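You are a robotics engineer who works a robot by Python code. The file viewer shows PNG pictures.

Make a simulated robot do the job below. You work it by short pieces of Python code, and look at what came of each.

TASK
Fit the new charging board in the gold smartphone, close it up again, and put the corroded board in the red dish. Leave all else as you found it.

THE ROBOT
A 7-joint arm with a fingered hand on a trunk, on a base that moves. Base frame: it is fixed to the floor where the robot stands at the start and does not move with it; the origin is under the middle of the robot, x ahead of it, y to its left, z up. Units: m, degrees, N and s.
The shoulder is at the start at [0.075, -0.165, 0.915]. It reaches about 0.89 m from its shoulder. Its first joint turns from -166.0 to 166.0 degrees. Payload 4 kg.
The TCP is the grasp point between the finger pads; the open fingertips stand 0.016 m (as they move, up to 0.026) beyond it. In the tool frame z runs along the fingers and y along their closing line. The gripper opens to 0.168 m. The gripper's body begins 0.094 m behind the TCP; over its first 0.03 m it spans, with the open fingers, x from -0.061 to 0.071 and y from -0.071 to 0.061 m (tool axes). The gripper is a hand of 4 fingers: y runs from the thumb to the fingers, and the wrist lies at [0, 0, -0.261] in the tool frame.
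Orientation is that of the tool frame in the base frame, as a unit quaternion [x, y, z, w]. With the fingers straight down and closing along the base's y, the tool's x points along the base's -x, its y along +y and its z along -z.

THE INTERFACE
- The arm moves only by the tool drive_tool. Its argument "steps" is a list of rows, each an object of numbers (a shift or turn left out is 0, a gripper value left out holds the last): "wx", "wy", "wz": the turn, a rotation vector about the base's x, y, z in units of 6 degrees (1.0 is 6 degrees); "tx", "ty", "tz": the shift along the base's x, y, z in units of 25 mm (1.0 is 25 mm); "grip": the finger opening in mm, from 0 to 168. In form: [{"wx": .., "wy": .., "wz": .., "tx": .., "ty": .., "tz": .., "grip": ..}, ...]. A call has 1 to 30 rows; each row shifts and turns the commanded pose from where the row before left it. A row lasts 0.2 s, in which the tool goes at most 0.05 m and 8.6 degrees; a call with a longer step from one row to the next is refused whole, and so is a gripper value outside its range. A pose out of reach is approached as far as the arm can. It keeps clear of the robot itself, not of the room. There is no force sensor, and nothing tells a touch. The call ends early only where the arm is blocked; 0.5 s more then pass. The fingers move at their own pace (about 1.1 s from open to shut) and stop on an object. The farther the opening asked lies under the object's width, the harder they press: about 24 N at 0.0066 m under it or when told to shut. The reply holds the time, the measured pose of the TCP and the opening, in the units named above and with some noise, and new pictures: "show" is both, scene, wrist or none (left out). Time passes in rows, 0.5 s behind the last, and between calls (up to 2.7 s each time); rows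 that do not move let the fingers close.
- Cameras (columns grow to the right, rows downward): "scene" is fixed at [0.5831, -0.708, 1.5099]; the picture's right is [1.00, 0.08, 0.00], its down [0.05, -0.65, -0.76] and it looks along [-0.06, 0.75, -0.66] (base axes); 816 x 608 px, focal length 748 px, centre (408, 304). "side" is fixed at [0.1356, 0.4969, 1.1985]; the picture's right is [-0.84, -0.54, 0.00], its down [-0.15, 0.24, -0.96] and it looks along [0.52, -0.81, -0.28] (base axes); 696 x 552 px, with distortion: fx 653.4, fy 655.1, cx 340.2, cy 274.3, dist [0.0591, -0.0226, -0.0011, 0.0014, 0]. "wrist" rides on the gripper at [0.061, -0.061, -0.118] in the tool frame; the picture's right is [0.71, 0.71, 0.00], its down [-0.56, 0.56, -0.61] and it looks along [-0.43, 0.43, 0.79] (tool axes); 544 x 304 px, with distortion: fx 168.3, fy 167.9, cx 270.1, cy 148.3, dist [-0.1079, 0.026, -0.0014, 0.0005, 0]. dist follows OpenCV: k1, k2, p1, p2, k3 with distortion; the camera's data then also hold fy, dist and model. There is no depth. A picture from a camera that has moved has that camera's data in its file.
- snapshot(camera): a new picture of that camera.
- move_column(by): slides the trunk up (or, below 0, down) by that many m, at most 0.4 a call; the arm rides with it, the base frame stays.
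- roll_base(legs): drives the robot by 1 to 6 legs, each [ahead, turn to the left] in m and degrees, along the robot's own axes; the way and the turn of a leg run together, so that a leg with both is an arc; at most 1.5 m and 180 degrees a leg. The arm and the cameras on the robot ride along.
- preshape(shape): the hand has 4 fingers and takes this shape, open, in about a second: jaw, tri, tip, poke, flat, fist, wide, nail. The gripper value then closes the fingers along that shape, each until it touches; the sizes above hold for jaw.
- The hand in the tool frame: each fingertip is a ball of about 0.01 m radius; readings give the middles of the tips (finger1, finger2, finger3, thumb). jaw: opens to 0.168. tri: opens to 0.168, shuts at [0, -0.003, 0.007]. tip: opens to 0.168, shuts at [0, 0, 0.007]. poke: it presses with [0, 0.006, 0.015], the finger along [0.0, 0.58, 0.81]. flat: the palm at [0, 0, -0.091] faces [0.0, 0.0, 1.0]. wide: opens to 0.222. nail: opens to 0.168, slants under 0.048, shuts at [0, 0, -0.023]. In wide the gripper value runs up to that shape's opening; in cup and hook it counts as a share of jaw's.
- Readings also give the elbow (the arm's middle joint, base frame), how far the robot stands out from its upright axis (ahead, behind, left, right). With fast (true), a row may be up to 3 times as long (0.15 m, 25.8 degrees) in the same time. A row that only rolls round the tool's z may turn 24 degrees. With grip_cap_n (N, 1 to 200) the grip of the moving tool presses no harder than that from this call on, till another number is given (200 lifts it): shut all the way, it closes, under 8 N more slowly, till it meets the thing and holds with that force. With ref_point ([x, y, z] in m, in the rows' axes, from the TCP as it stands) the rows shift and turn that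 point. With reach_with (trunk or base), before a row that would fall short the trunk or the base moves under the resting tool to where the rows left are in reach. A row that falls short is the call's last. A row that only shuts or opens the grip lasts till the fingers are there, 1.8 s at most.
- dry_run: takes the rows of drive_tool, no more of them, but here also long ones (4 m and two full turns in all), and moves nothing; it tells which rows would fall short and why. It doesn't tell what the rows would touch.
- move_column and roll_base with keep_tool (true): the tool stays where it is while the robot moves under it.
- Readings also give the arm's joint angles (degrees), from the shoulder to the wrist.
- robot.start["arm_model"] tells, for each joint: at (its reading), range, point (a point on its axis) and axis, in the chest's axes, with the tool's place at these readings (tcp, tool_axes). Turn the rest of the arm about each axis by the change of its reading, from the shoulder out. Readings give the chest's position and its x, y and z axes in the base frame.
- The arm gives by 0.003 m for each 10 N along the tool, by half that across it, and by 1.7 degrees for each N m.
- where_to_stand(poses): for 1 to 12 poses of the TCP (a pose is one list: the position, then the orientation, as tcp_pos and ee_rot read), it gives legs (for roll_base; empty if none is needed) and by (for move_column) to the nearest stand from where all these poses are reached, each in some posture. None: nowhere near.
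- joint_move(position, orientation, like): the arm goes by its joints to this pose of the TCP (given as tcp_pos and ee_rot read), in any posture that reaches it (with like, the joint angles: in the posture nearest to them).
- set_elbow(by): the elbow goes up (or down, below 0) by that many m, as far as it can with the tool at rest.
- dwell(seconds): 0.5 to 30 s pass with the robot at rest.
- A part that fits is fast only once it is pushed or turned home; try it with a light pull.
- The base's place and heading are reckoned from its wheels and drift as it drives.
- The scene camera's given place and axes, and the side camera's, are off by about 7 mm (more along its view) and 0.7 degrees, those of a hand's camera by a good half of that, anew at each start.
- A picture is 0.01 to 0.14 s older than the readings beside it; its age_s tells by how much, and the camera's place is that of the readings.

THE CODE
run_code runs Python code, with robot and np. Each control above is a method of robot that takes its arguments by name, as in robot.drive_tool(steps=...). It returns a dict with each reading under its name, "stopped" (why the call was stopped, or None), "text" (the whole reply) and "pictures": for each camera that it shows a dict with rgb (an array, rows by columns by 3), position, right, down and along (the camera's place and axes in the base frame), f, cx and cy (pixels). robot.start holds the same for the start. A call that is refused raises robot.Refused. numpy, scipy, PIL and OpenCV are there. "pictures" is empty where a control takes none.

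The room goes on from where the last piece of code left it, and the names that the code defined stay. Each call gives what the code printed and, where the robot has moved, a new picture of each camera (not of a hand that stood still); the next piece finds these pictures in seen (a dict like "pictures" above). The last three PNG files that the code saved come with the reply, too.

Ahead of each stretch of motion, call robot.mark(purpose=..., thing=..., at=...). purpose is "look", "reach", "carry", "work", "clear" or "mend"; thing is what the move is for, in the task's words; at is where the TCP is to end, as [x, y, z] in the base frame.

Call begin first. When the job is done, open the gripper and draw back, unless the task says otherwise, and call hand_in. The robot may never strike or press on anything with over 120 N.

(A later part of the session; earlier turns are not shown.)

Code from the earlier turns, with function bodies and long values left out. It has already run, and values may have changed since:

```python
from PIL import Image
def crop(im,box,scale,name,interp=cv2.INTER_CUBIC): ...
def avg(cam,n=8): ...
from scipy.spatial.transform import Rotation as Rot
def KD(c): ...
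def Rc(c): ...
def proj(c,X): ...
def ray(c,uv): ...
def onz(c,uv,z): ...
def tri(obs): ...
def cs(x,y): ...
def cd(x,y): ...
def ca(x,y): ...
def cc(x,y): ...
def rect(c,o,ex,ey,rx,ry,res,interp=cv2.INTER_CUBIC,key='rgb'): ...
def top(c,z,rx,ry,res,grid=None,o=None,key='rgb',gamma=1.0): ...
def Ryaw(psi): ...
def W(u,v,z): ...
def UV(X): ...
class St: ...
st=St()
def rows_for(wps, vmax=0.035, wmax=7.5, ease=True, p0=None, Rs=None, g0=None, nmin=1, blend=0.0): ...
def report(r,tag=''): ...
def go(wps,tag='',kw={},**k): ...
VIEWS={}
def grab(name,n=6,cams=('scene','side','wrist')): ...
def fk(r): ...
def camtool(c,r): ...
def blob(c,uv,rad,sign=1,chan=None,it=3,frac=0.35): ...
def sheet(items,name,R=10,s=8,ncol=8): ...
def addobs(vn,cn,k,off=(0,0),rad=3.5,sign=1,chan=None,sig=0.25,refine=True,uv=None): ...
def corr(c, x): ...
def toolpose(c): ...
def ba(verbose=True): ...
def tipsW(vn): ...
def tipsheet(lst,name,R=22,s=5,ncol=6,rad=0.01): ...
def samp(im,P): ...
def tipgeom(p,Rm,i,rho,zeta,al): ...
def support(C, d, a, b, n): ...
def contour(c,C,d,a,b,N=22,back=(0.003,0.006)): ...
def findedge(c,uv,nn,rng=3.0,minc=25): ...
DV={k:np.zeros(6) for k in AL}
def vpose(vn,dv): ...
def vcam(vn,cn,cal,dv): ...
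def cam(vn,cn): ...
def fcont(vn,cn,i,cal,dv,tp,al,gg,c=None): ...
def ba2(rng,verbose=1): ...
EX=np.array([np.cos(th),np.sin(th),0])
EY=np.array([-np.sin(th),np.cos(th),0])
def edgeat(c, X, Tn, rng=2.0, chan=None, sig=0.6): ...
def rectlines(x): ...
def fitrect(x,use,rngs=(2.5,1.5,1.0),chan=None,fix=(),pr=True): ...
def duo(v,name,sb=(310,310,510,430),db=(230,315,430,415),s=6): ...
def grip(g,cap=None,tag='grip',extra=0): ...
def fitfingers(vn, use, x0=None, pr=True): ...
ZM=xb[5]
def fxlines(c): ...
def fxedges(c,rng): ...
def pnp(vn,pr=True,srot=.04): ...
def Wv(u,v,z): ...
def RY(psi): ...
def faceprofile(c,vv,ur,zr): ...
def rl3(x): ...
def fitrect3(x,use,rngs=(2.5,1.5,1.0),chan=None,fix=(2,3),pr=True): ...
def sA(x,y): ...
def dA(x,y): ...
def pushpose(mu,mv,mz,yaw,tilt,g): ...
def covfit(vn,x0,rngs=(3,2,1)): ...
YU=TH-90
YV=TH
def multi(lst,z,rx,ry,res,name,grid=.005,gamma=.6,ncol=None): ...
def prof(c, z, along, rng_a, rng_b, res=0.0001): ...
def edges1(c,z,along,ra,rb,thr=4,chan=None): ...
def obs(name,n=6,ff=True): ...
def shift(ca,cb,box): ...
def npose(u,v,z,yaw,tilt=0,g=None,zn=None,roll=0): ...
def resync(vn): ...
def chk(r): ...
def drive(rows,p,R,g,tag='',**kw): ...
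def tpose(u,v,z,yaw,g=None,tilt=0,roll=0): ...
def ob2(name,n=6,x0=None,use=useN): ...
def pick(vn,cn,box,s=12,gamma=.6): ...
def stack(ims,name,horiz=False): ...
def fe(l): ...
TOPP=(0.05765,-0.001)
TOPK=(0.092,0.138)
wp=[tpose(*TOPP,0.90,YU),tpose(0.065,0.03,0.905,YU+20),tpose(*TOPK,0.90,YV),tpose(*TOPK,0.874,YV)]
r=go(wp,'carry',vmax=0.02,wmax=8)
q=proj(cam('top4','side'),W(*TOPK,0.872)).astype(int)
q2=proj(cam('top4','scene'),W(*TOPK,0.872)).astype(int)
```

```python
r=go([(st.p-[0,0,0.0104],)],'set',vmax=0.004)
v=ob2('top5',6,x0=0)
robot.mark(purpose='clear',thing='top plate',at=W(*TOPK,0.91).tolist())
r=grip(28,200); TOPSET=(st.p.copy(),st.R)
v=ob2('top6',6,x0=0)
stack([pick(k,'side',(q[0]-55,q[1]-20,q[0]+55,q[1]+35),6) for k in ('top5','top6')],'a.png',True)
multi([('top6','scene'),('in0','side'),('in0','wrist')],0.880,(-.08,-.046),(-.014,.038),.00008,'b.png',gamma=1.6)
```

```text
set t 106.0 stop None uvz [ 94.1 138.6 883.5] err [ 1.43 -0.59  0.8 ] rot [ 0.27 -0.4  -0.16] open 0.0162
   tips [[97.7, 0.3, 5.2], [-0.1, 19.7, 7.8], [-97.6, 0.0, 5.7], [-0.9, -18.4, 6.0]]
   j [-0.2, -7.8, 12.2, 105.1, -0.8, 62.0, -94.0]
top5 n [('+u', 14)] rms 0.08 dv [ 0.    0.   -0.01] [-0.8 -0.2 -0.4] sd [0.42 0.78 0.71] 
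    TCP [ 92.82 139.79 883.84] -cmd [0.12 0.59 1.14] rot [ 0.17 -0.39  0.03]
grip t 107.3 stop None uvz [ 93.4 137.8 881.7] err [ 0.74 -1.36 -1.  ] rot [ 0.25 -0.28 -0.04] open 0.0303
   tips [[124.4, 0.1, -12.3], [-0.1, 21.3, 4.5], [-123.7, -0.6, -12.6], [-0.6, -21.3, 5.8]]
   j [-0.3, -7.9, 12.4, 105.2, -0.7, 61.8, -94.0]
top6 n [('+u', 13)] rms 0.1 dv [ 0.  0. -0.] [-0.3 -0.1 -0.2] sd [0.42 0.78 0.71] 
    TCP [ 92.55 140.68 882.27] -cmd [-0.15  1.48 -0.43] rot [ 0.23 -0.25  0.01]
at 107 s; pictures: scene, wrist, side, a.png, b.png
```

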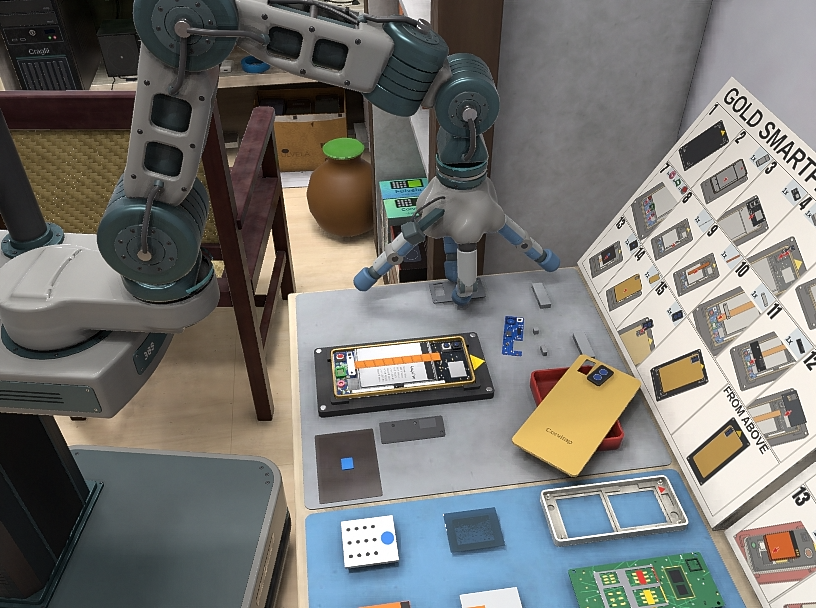

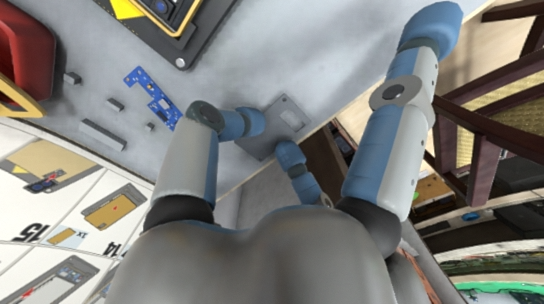

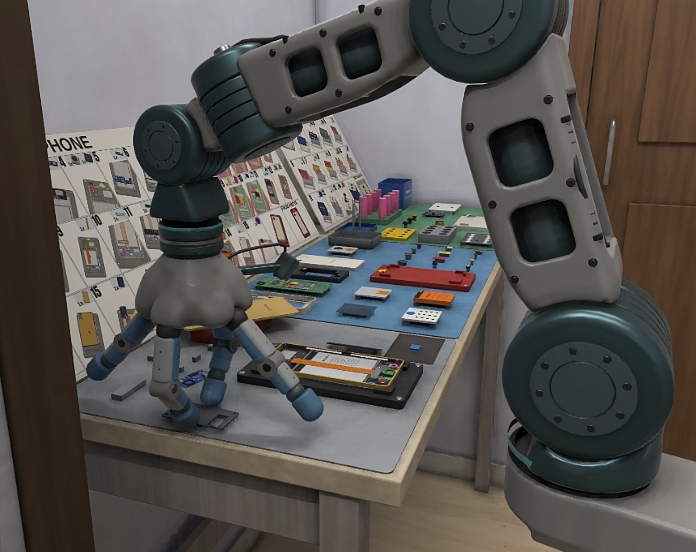

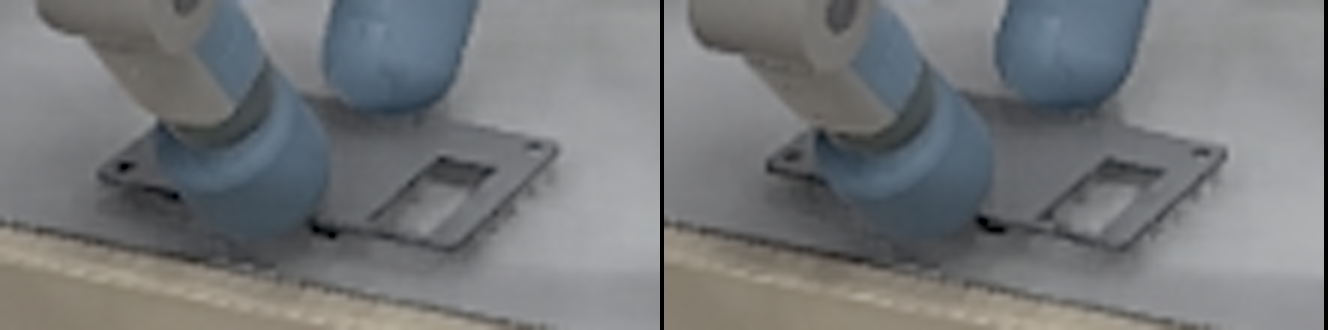

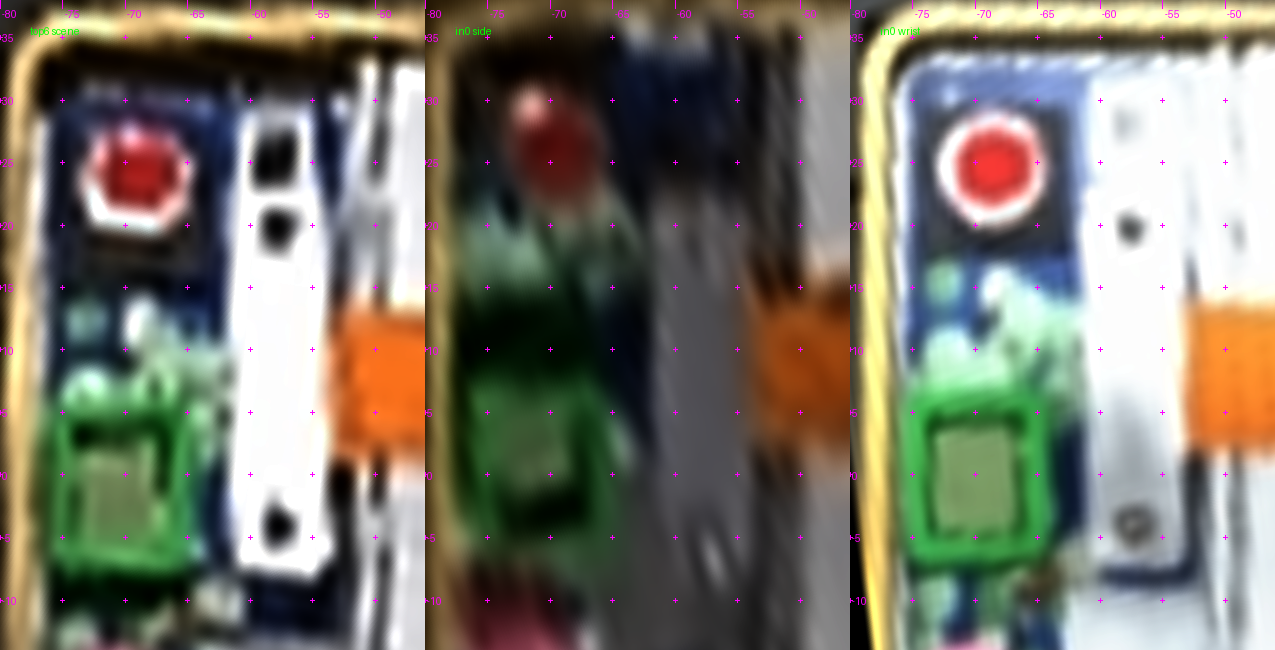

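```python
BRK=(-0.0577,0.0082)
OFF=Wv(0.0001,0.0003,0.0004); ROFF=Rot.from_rotvec(np.radians([0.2,-0.1,0.05]))
robot.mark(purpose='reach',thing='bracket over the ribbon plug',at=W(*BRK,0.8982).tolist())
r=go([(st.p+[0,0,0.03],),tpose(-0.04,0.025,0.91,YV,g=21),tpose(*BRK,0.895,YV),tpose(*BRK,0.885,YV)],'to brk',vmax=0.028)
v=ob2('brk0',8)
multi([('brk0','wrist')],0.8803,(-.082,-.04),(-.04,.04),.00009,'a.png',gamma=1.0)
def fe(l): return [(float(a),b) for a,b in l]
for vn,cn in [('top6','scene'),('top6','side'),('in0','wrist'),('brk0','wrist')]:
    c=cam(vn,cn); print(vn,cn,np.round(UV(c['position']),3),'bat-v',fe(edges1(c,0.8795,'u',(.016,.024),(-.036,-.022),thr=8)),'flex',fe(edges1(c,0.8795,'u',(-.03,.02),(-.005,.02),chan=(1,0,-1),thr=8)))
```

```text
to brk t 110.1 stop None uvz [-57.2   7.8 903.8] err [ 0.39 -0.68 -0.2 ] rot [ 0.07 -0.22 -0.07] open 0.0225
   tips [[123.8, -0.1, -13.3], [-0.5, 20.2, 7.8], [-123.9, 0.2, -12.4], [0.5, -20.8, 6.0]]
   j [17.1, -3.3, -11.3, 127.7, -1.0, 63.4, -115.6]
brk0 n [('-u', 24), ('+v', 20), ('-v', 9)] rms 0.09 dv [-0.    0.   -0.01] [-0.5 -1.1 -1.3] sd [0.08 0.13 0.28] 
    TCP [-57.46   7.55 902.55] -cmd [ 0.14 -0.95 -1.45] rot [ 0.18 -0.13 -0.08]
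brk0 1 rho 23.5 zeta 8.2 tilt -31.4 n 16 rms 0.30 read [-0.5 20.2  7.8] C [-57.4  31.1 894.5]
brk0 3 rho 22.8 zeta 7.4 tilt -40.5 n 46 rms 0.22 read [  0.5 -20.8   6. ] C [-57.4 -15.2 895. ]
top6 scene [-0.074 -0.597  1.504] bat-v [(-35.7, -34), (-34.3, 90), (-30.4, -65), (-27.3, 106), (-25.1, -23)] flex [(1.7, 51), (13.7, -57)]
top6 side [-0.249  0.663  1.195] bat-v [(-33.5, 49), (-29.9, -63), (-25.9, 51)] flex [(1.7, 19), (13.9, -20)]
in0 wrist [-0.057 -0.047  1.059] bat-v [(-35.8, -10), (-34.2, 53), (-30.3, -77), (-28.8, 8), (-26.5, 74)] flex [(2.2, 54), (13.9, -62)]
brk0 wrist [-0.12  -0.055  1.023] bat-v [] flex [(2.2, 43), (13.8, -40)]
at 110 s; pictures: scene, wrist, side, a.png
```

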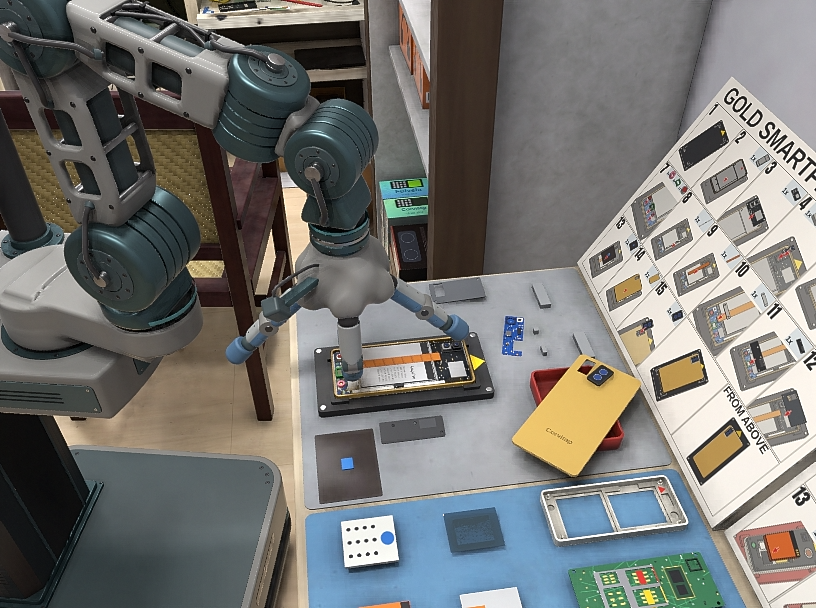

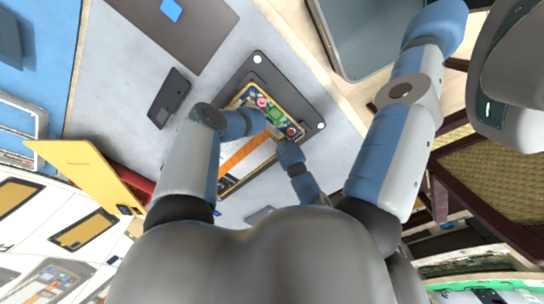

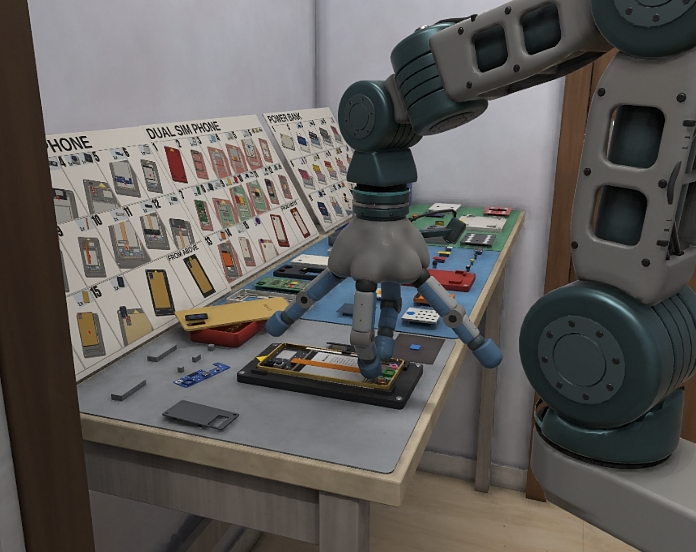

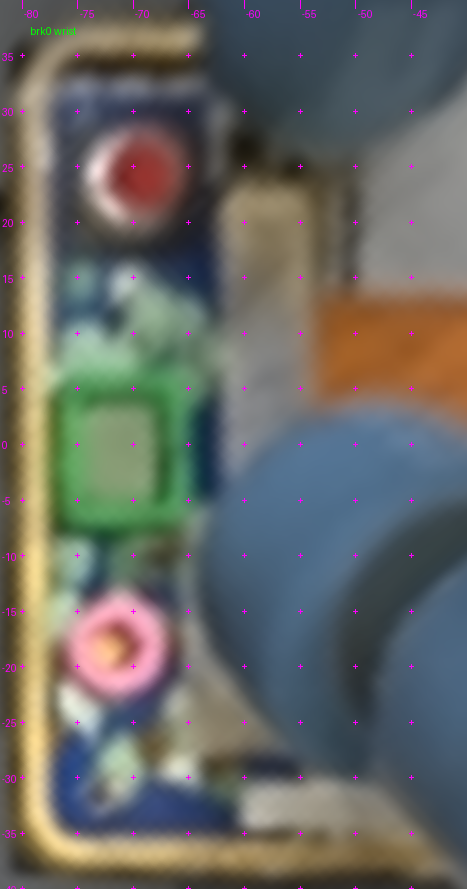

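```python
def trim(vn,k=1.0):
    global OFF,ROFF
    p,Rm=vpose(vn,DV[vn]); c=VIEWS[vn]['cmd']; OFF=(1-k)*OFF+k*(c[0]-p); ROFF=c[1]*Rot.from_matrix(Rm).inv()
    print('   OFF',np.round(np.array([OFF@EX,OFF@EY,OFF[2]])*1000,2),np.round(np.degrees(ROFF.as_rotvec()),2))
trim('brk0',0.7)
r=go([tpose(*BRK,0.8793,YV)],'down',vmax=0.003,ease=False)
v=ob2('brk1',6,x0=0)
r=grip(0,12,extra=1)
v=ob2('brk2',6)
```

```text
OFF [-0.07  0.75  1.13] [-0.18  0.13  0.08]
down t 110.8 stop None uvz [-58.    8.8 898.8] err [-0.24 -0.14 -0.23] rot [ 0.17 -0.01 -0.1 ] open 0.0225
   tips [[123.8, -0.1, -13.3], [-0.5, 20.2, 7.8], [-123.9, 0.2, -12.4], [0.5, -20.8, 6.0]]
   j [16.6, -3.8, -10.7, 128.1, 0.4, 62.8, -115.9]
brk1 n [('-u', 22), ('+v', 21), ('-v', 9)] rms 0.1 dv [-0. -0. -0.] [ 0.5 -0.8 -1. ] sd [0.08 0.13 0.27] 
    TCP [-56.86   8.63 898.01] -cmd [ 0.91 -0.33 -1.03] rot [ 0.02  0.13 -0.07]
grip t 112.5 stop None uvz [-57.    8.9 899.4] err [ 0.8  -0.06  0.37] rot [0.03 0.2  0.13] open 0.0081
   tips [[114.0, 0.2, -4.1], [0.3, 9.9, 5.9], [-115.0, -0.7, -4.1], [-0.2, -9.0, 3.8]]
   j [16.5, -3.8, -10.8, 128.1, 0.2, 62.9, -115.8]
brk2 n [('+u', 1), ('-u', 23), ('+v', 21), ('-v', 24)] rms 0.11 dv [-0.    0.01 -0.02] [ 0.7  0.3 -1.4] sd [0.08 0.1  0.23] 
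    TCP [-57.54   7.83 898.18] -cmd [ 0.23 -1.12 -0.85] rot [ 0.09  0.02 -0.13]
brk2 1 rho 10.5 zeta 5.6 tilt -38.0 n 14 rms 0.21 read [0.3 9.9 5.9] C [-57.5  18.3 892.6]
brk2 3 rho 12.3 zeta 5.8 tilt -41.8 n 30 rms 0.37 read [-0.2 -9.   3.8] C [-57.6  -4.4 892.4]
at 114 s; pictures: scene, wrist, side
```

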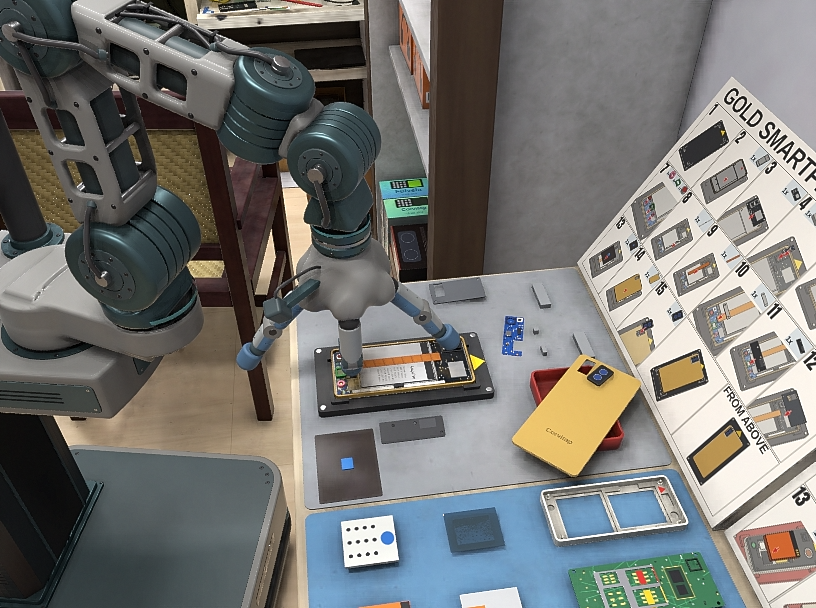

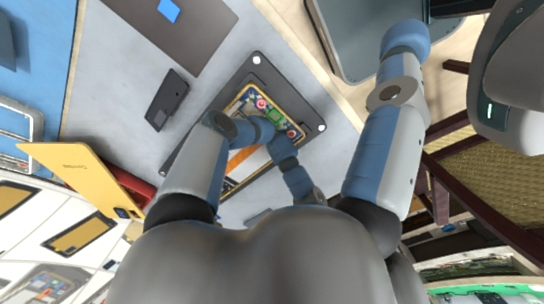

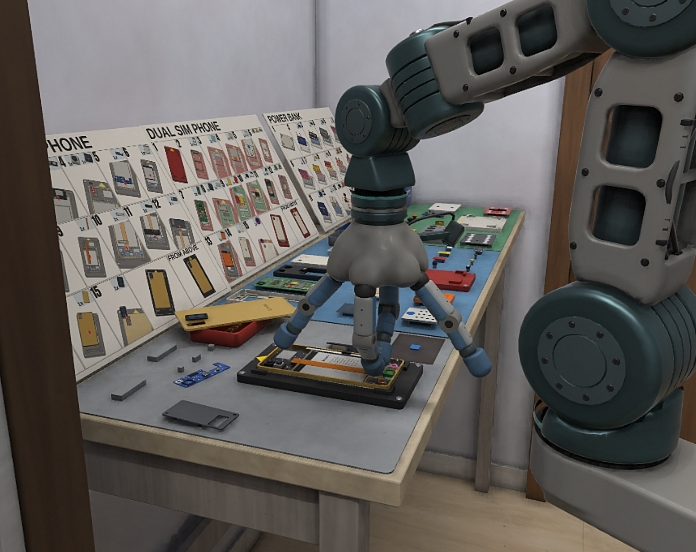

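```python
a=pick('brk1','wrist',(170,60,400,240),5); b=pick('brk2','wrist',(170,60,400,240),5)
stack([a,b],'a.png')
ims=[pick(v,'scene',(310,310,440,420),7) for v in ('brk1','brk2')]
ims2=[pick(v,'side',(300,310,430,420),7) for v in ('brk1','brk2')]
Image.fromarray(np.vstack([np.hstack(ims),np.hstack(ims2)])).save('b.png')
for v in ('brk0','brk1','brk2'):
    p,Rm=vpose(v,DV[v]); print(v,UV(p)*1000,UV(VIEWS[v]['cmd'][0])*1000,VIEWS[v]['r']['fingertips'],VIEWS[v]['r']['opening'])
```

```text
brk0 [-57.4573   7.5503 902.552 ] [-57.6   8.5 904. ] [[0.1238, -0.0001, -0.0133], [-0.0005, 0.0202, 0.0078], [-0.1239, 0.0002, -0.0124], [0.0005, -0.0208, 0.006]] 0.0225
brk1 [-56.8601   8.6254 898.0073] [-57.7699   8.9548 899.0336] [[0.1238, -0.0001, -0.0133], [-0.0005, 0.0202, 0.0078], [-0.1239, 0.0002, -0.0124], [0.0005, -0.0208, 0.006]] 0.0225
brk2 [-57.5387   7.8342 898.1829] [-57.7699   8.9548 899.0336] [[0.114, 0.0002, -0.0041], [0.0003, 0.0099, 0.0059], [-0.115, -0.0007, -0.0041], [-0.0002, -0.009, 0.0038]] 0.0081
at 114 s; pictures: a.png, b.png
```

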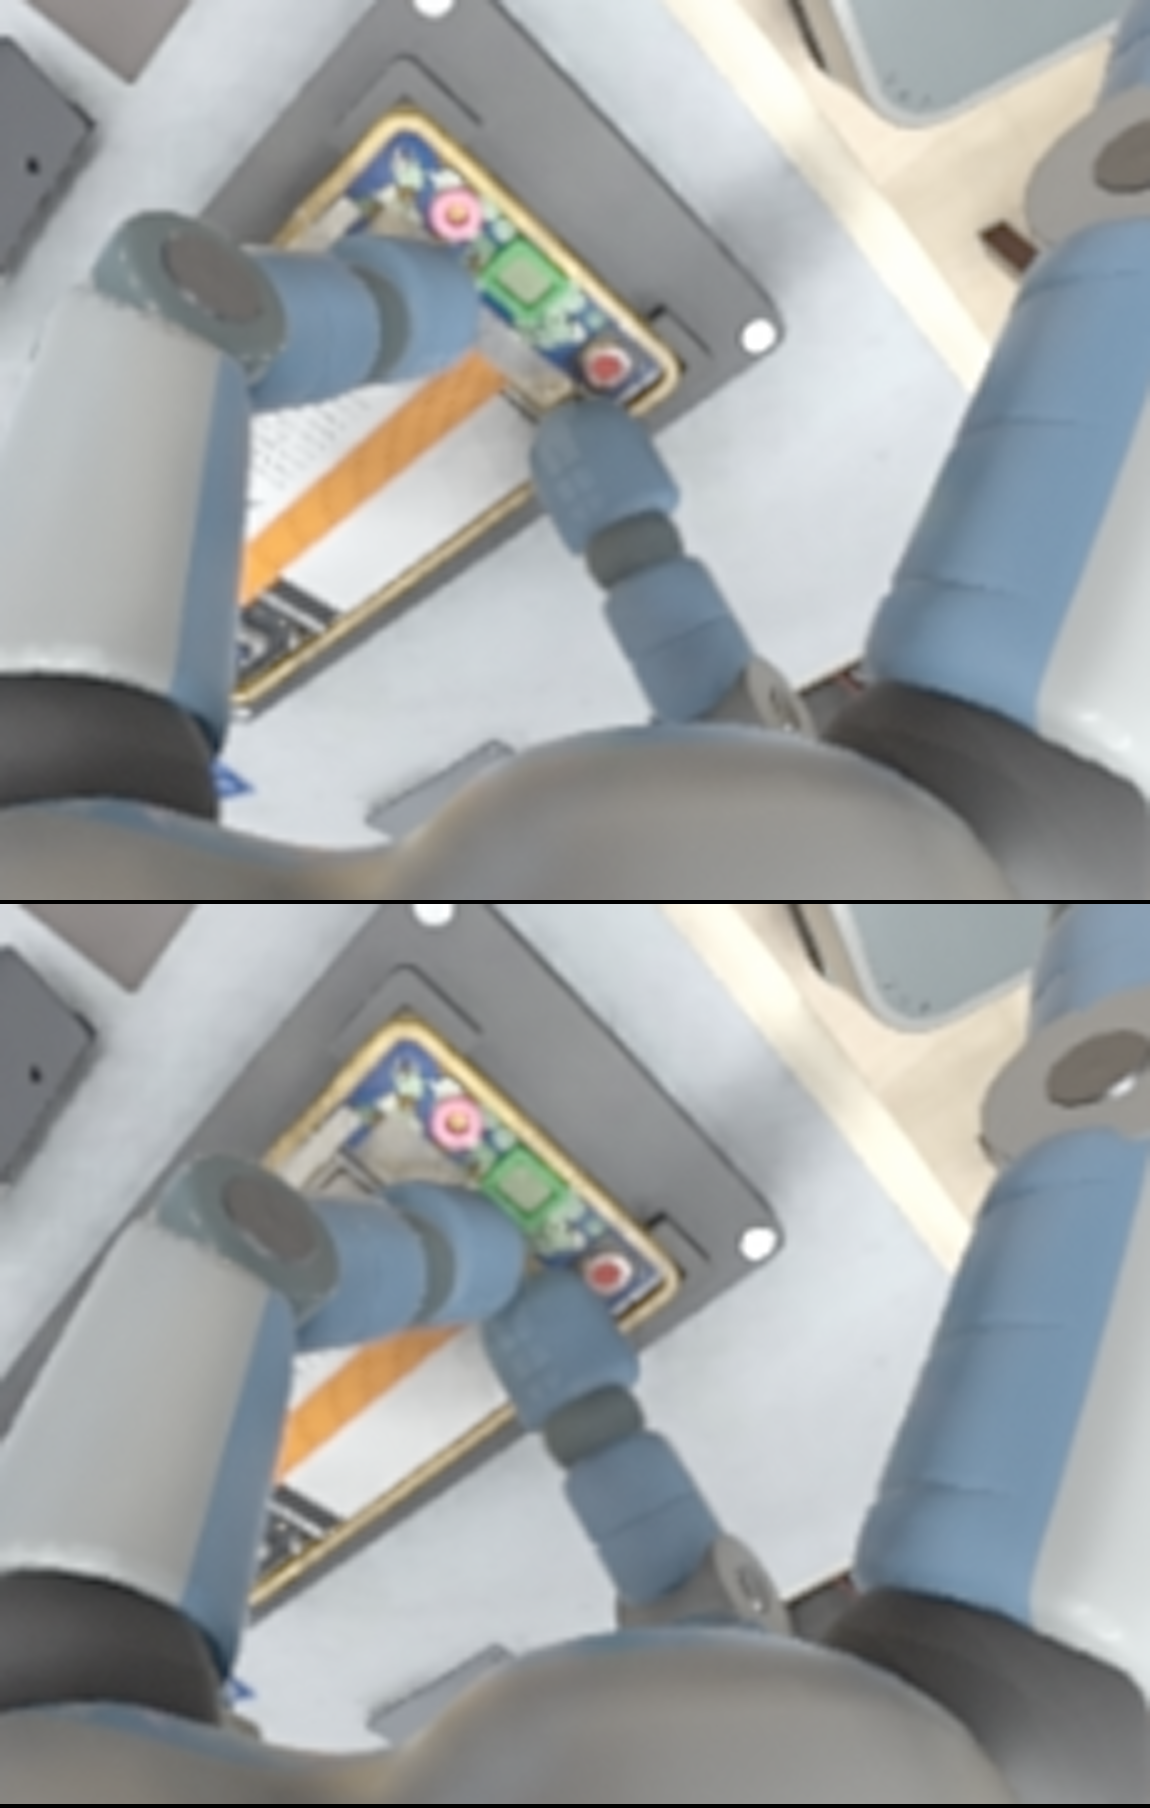

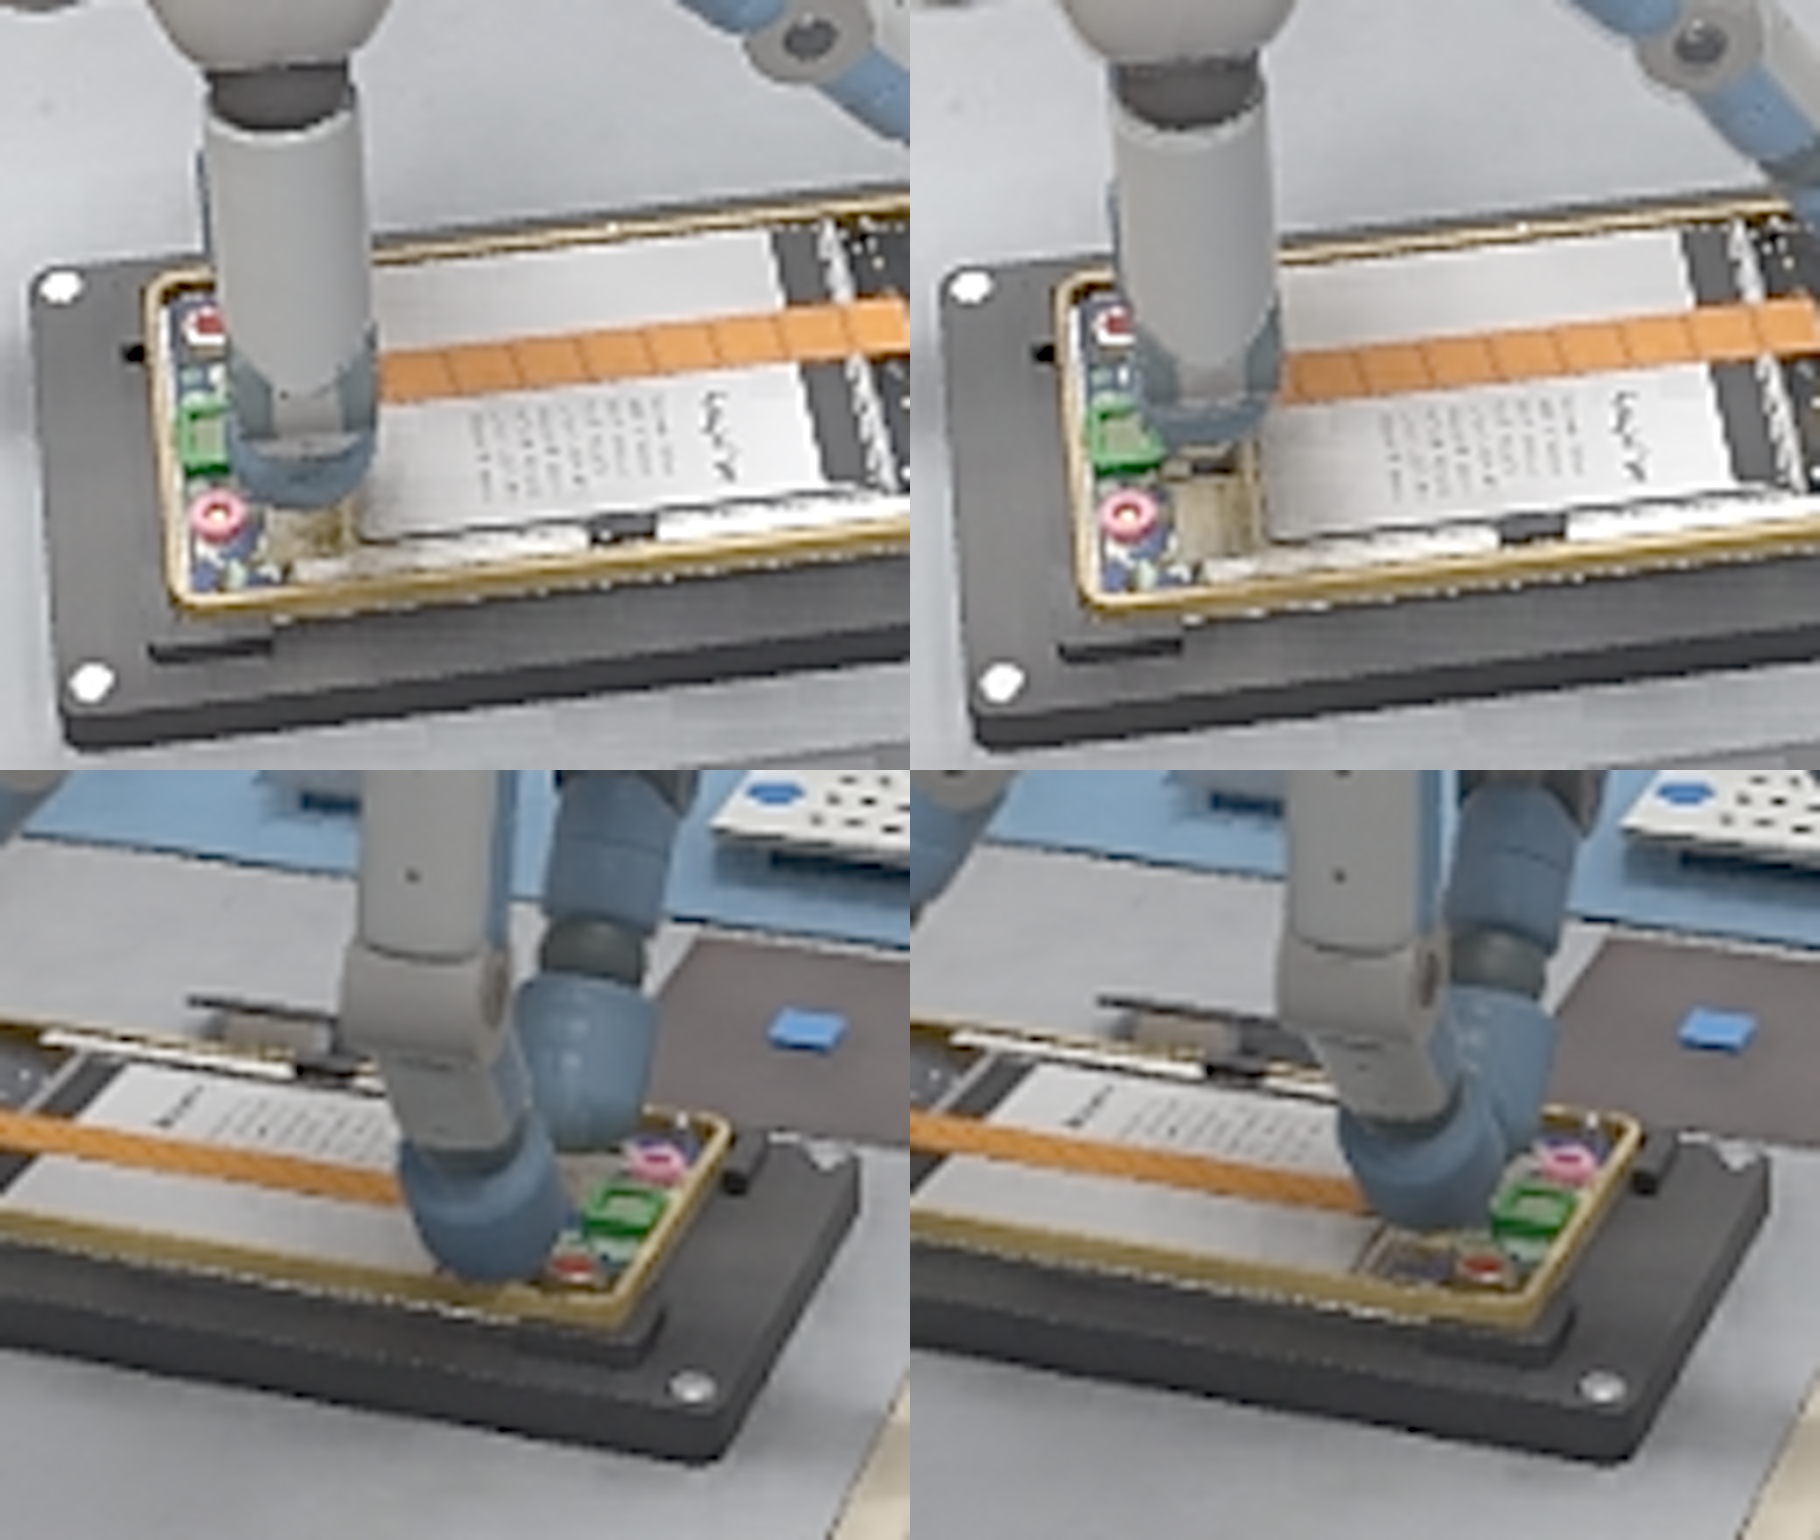

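View a.png

```text
The path a.png is not an absolute path, it should start with `/`. Maybe you meant /a.png?
```

```python
r=robot.dwell(seconds=0.5); report(r,'dw'); v=ob2('brk3',6)
print(r['text'])
```

```text
dw t 114.9 stop None uvz [-57.3   8.3 899.5] err [ 0.47 -0.61  0.47] rot [ 0.17 -0.01 -0.21] open 0.0
   tips [[122.3, 0.0, -11.1], [-0.6, 7.1, 7.4], [-120.9, -0.2, -10.5], [-0.3, -8.4, 6.5]]
brk3 n [('+u', 2), ('-u', 22), ('+v', 21), ('-v', 25)] rms 0.09 dv [-0.    0.01 -0.02] [ 0.8  0.2 -1.2] sd [0.08 0.09 0.22] 
    TCP [-57.4    8.02 898.42] -cmd [ 0.37 -0.94 -0.61] rot [ 0.07  0.01 -0.09]
brk3 1 rho 10.5 zeta 7.2 tilt -36.8 n 14 rms 0.27 read [-0.6  7.1  7.4] C [-57.4  18.5 891.2]
brk3 3 rho 10.6 zeta 7.6 tilt -41.2 n 30 rms 0.29 read [-0.3 -8.4  6.5] C [-57.4  -2.6 890.9]
t: 114.9
tcp_pos: [0.4689, -0.1059, 0.8995]
ee_rot: [-0.11, 0.994, 0.0, -0.001]
opening: 0.0
shape: tip
fingertips: [[0.1223, 0.0, -0.0111], [-0.0006, 0.0071, 0.0074], [-0.1209, -0.0002, -0.0105], [-0.0003, -0.0084, 0.0065]]
joint angles: [16.7, -3.8, -10.7, 128.1, 0.5, 62.8, -116.0]
elbow: [0.2066, -0.0461, 1.2568]
trunk travel left (down, up): [-0.479, 0.111]
robot x, y, heading: [0.0033, 0.0022, 0.0]
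stands out: [0.602, 0.255, 0.267, 0.267]
chest position: [0.0003, -0.0005, 0.9937]
chest axes: [[1.0, -0.0001, -0.0001], [0.0001, 1.0, 0.0], [0.0001, 0.0, 1.0]]
at 115 s; pictures: scene, wrist, side
```

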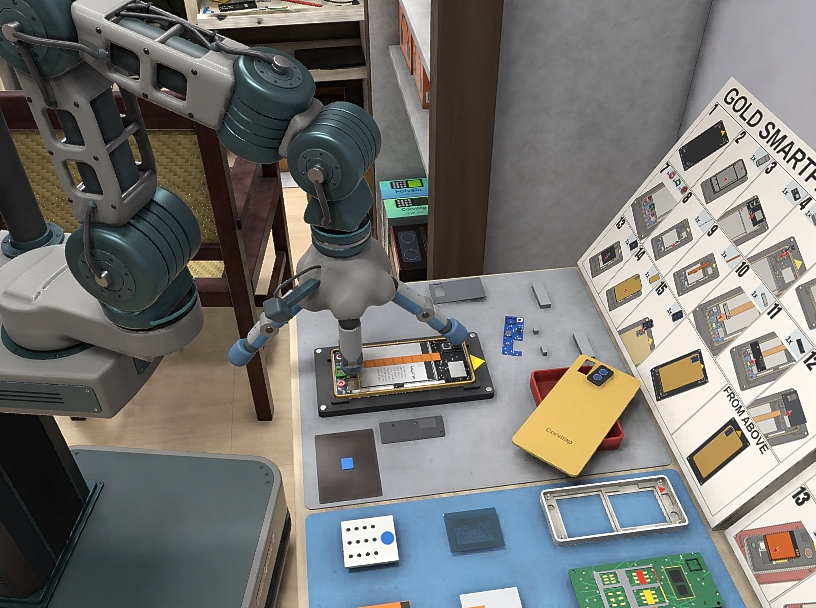

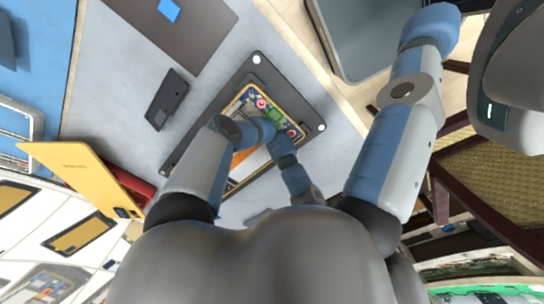

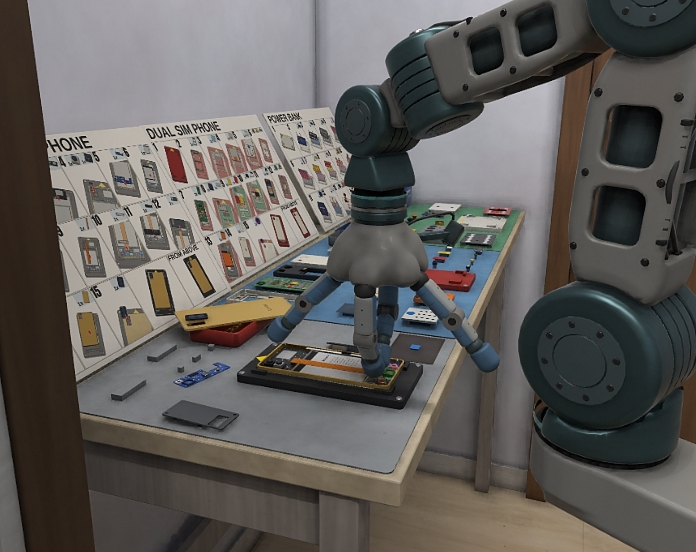

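```python
robot.mark(purpose='mend',thing='silver bracket',at=list(st.p+np.array([0,0,-0.0013])))
grip(19,cap=7,extra=2)
go([(st.p+Wv(0,0.0003,-0.0013) if False else st.p+np.array([0,0,-0.0013]),None,None)],'low',nmin=2)
v=ob2('brk4',6)
```

```text
grip t 116.3 stop None uvz [-57.3   8.4 899.4] err [ 0.5  -0.51  0.37] rot [-0.07  0.08 -0.1 ] open 0.0186
   tips [[123.7, -0.2, -12.4], [-0.4, 18.6, 6.9], [-125.0, -0.2, -12.4], [-0.4, -17.9, 7.2]]
   j [16.7, -3.8, -10.7, 128.1, 0.5, 62.8, -116.0]
low t 116.9 stop None uvz [-56.8   8.2 897. ] err [ 0.96 -0.72 -0.73] rot [-0.07  0.08 -0.1 ] open 0.0186
   tips [[123.7, -0.2, -12.4], [-0.4, 18.6, 6.9], [-125.0, -0.2, -12.4], [-0.4, -17.9, 7.2]]
   j [16.7, -3.8, -10.6, 128.2, 0.5, 62.6, -116.0]
brk4 n [('-u', 24), ('+v', 21), ('-v', 10)] rms 0.1 dv [-0.    0.01 -0.02] [ 0.7 -0.  -1.3] sd [0.08 0.12 0.26] 
    TCP [-57.35   8.06 897.24] -cmd [ 0.42 -0.9  -0.5 ] rot [-0.05 -0.02 -0.04]
brk4 1 rho 22.1 zeta 7.9 tilt -33.6 n 15 rms 0.32 read [-0.4 18.6  6.9] C [-57.4  30.1 889.2]
brk4 3 rho 22.0 zeta 7.5 tilt -38.8 n 38 rms 0.30 read [ -0.4 -17.9   7.2] C [-57.4 -13.9 889.8]
at 117 s; pictures: scene, wrist, side
```

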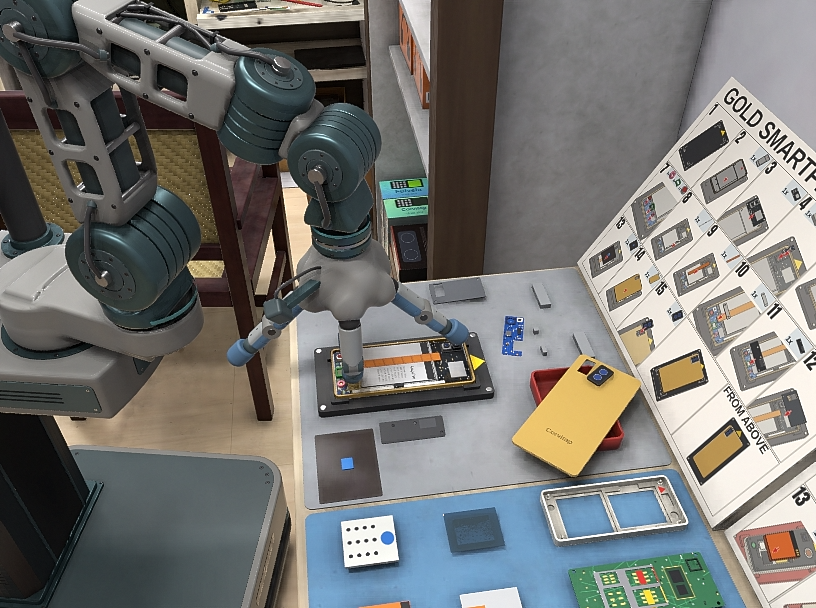

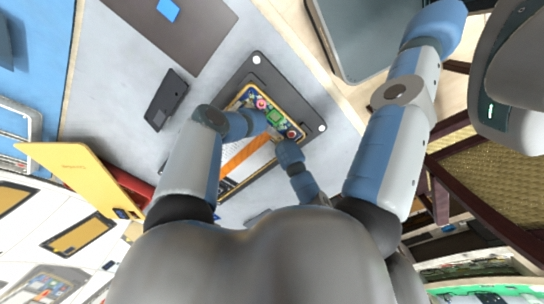

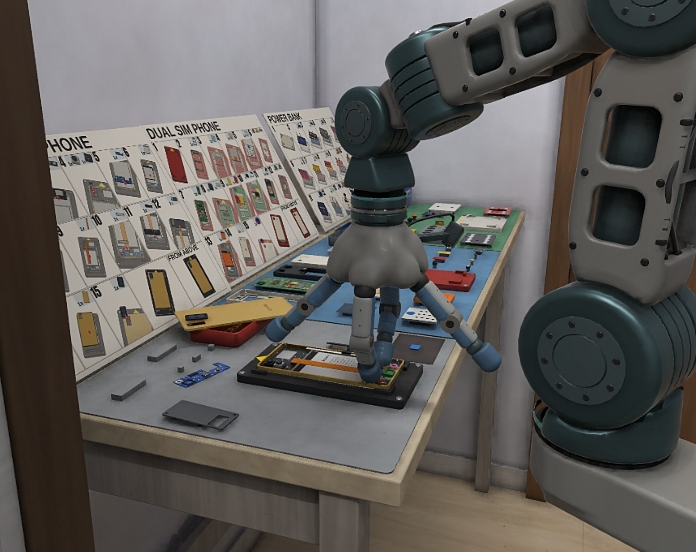

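```python
robot.mark(purpose='reach',thing='silver bracket',at=list(st.p))
grip(0,cap=6,extra=1)
v=ob2('brk5',6)
```

```text
grip t 118.4 stop None uvz [-57.    8.1 897. ] err [ 0.82 -0.89 -0.73] rot [-0.07  0.08 -0.1 ] open 0.0102
   tips [[108.4, -0.4, -1.2], [0.3, 15.2, 6.7], [-109.9, 0.4, -0.7], [0.3, -12.6, 6.6]]
   j [16.7, -3.8, -10.6, 128.2, 0.5, 62.6, -116.0]
brk5 n [('-u', 24), ('+v', 20), ('-v', 19)] rms 0.11 dv [-0.    0.01 -0.03] [ 0.8  0.  -1.2] sd [0.08 0.1  0.24] 
    TCP [-57.4    7.9  897.29] -cmd [ 0.37 -1.05 -0.45] rot [-0.05 -0.03 -0.05]
brk5 1 rho 18.2 zeta 8.0 tilt -40.8 n 16 rms 0.22 read [ 0.3 15.2  6.7] C [-57.4  26.1 889.2]
brk5 3 rho 16.0 zeta 6.9 tilt -41.7 n 47 rms 0.33 read [  0.3 -12.6   6.6] C [-57.4  -8.1 890.5]
at 118 s; pictures: scene, wrist, side
```

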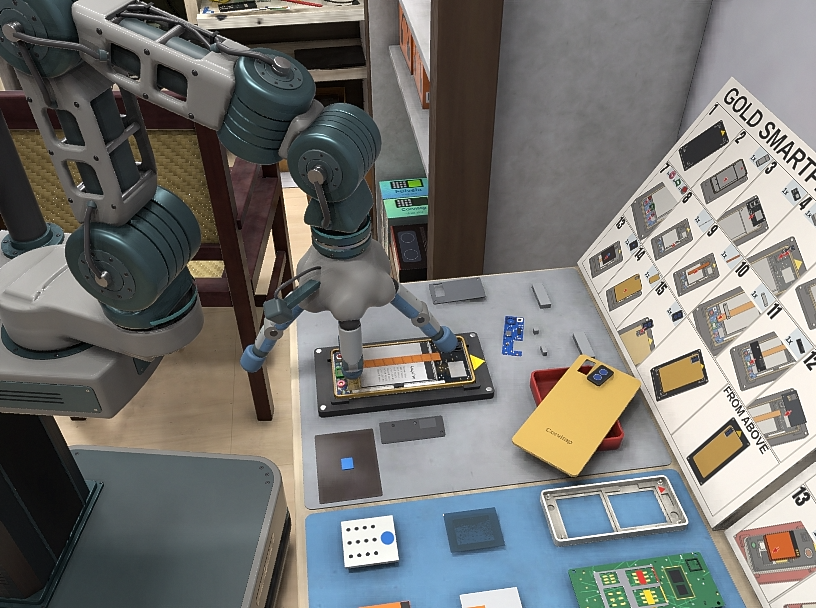

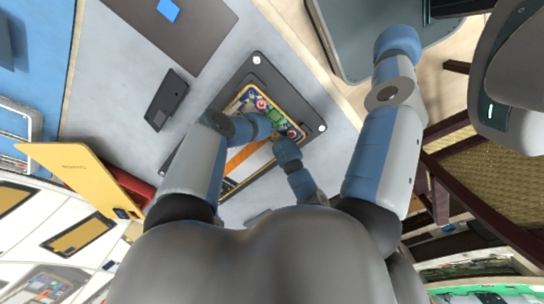

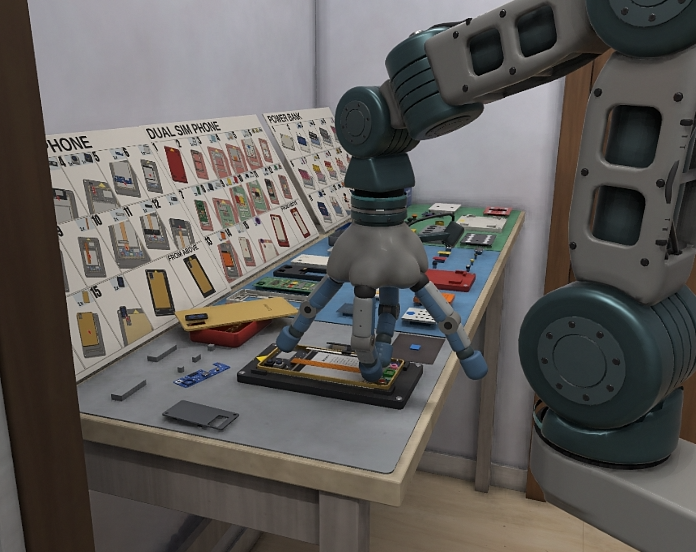

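```python
robot.mark(purpose='work',thing='silver bracket',at=list(st.p+np.array([0,0,0.008])))
rows,p,R,g=rows_for([(st.p+np.array([0,0,0.008]),None,None)],nmin=6)
r=drive([dict(tx=0.)]+rows,p,R,g,'pull',grip_cap_n=10)
v=ob2('brk6',6)
a=pick('brk6','wrist',(210,70,340,190),8); b=pick('brk6','side',(320,330,420,410),10)
stack([a,b],'a.png',horiz=True)
```

```text
pull t 120.2 stop None uvz [-57.3   8.9 905.4] err [ 0.49 -0.1  -0.33] rot [-0.07  0.08 -0.1 ] open 0.0085
   tips [[96.8, -0.4, 5.3], [0.3, 15.2, 6.7], [-108.6, -0.3, 0.7], [0.0, -12.6, 6.3]]
   j [16.7, -3.9, -11.3, 127.2, 0.5, 64.3, -116.0]
brk6 n [('-u', 24), ('+v', 20), ('-v', 21)] rms 0.08 dv [-0.    0.   -0.01] [-0.  -0.5  0.1] sd [0.08 0.1  0.26] 
    TCP [-57.48   8.27 905.27] -cmd [ 0.29 -0.69 -0.46] rot [-0.09 -0.   -0.11]
brk6 1 rho 18.5 zeta 8.7 tilt -30.7 n 14 rms 0.18 read [ 0.3 15.2  6.7] C [-57.5  26.7 896.5]
brk6 3 rho 12.8 zeta 9.1 tilt -40.7 n 40 rms 0.33 read [  0.  -12.6   6.3] C [-57.5  -4.6 896.3]
at 120 s; pictures: scene, wrist, side
```

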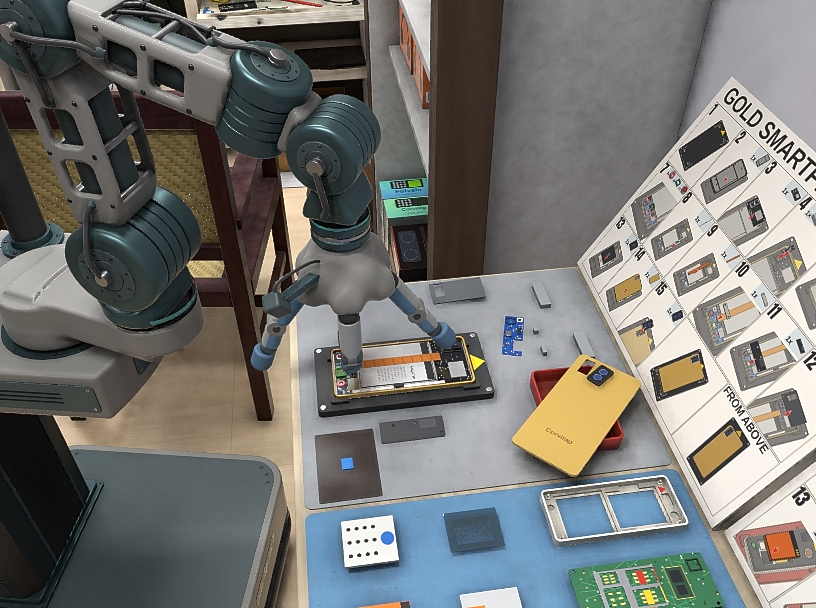

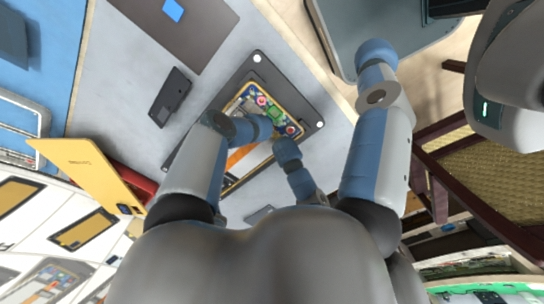

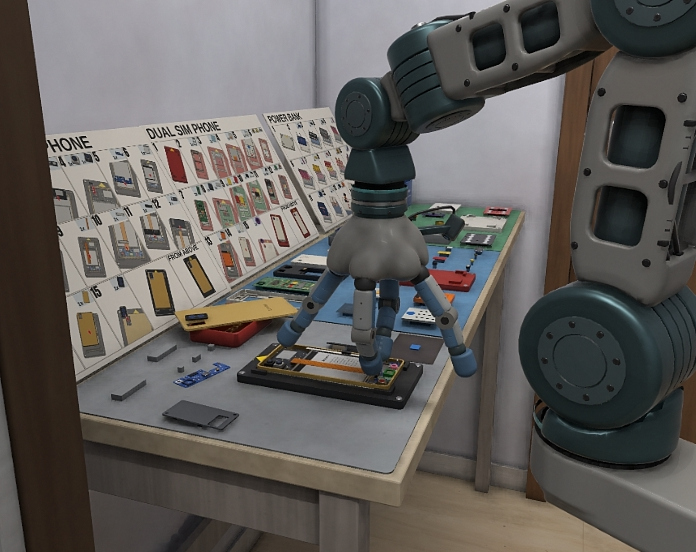

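```python
import os; print(os.getcwd())
a=pick('brk6','wrist',(220,80,330,180),8); b=pick('brk6','side',(330,335,410,395),10); c=pick('brk6','scene',(320,340,400,410),10)
stack([a,b],'a.png',horiz=True); Image.fromarray(c).save('b.png')
```

```text
/workdir/runs/start0
at 120 s; pictures: a.png, b.png
```

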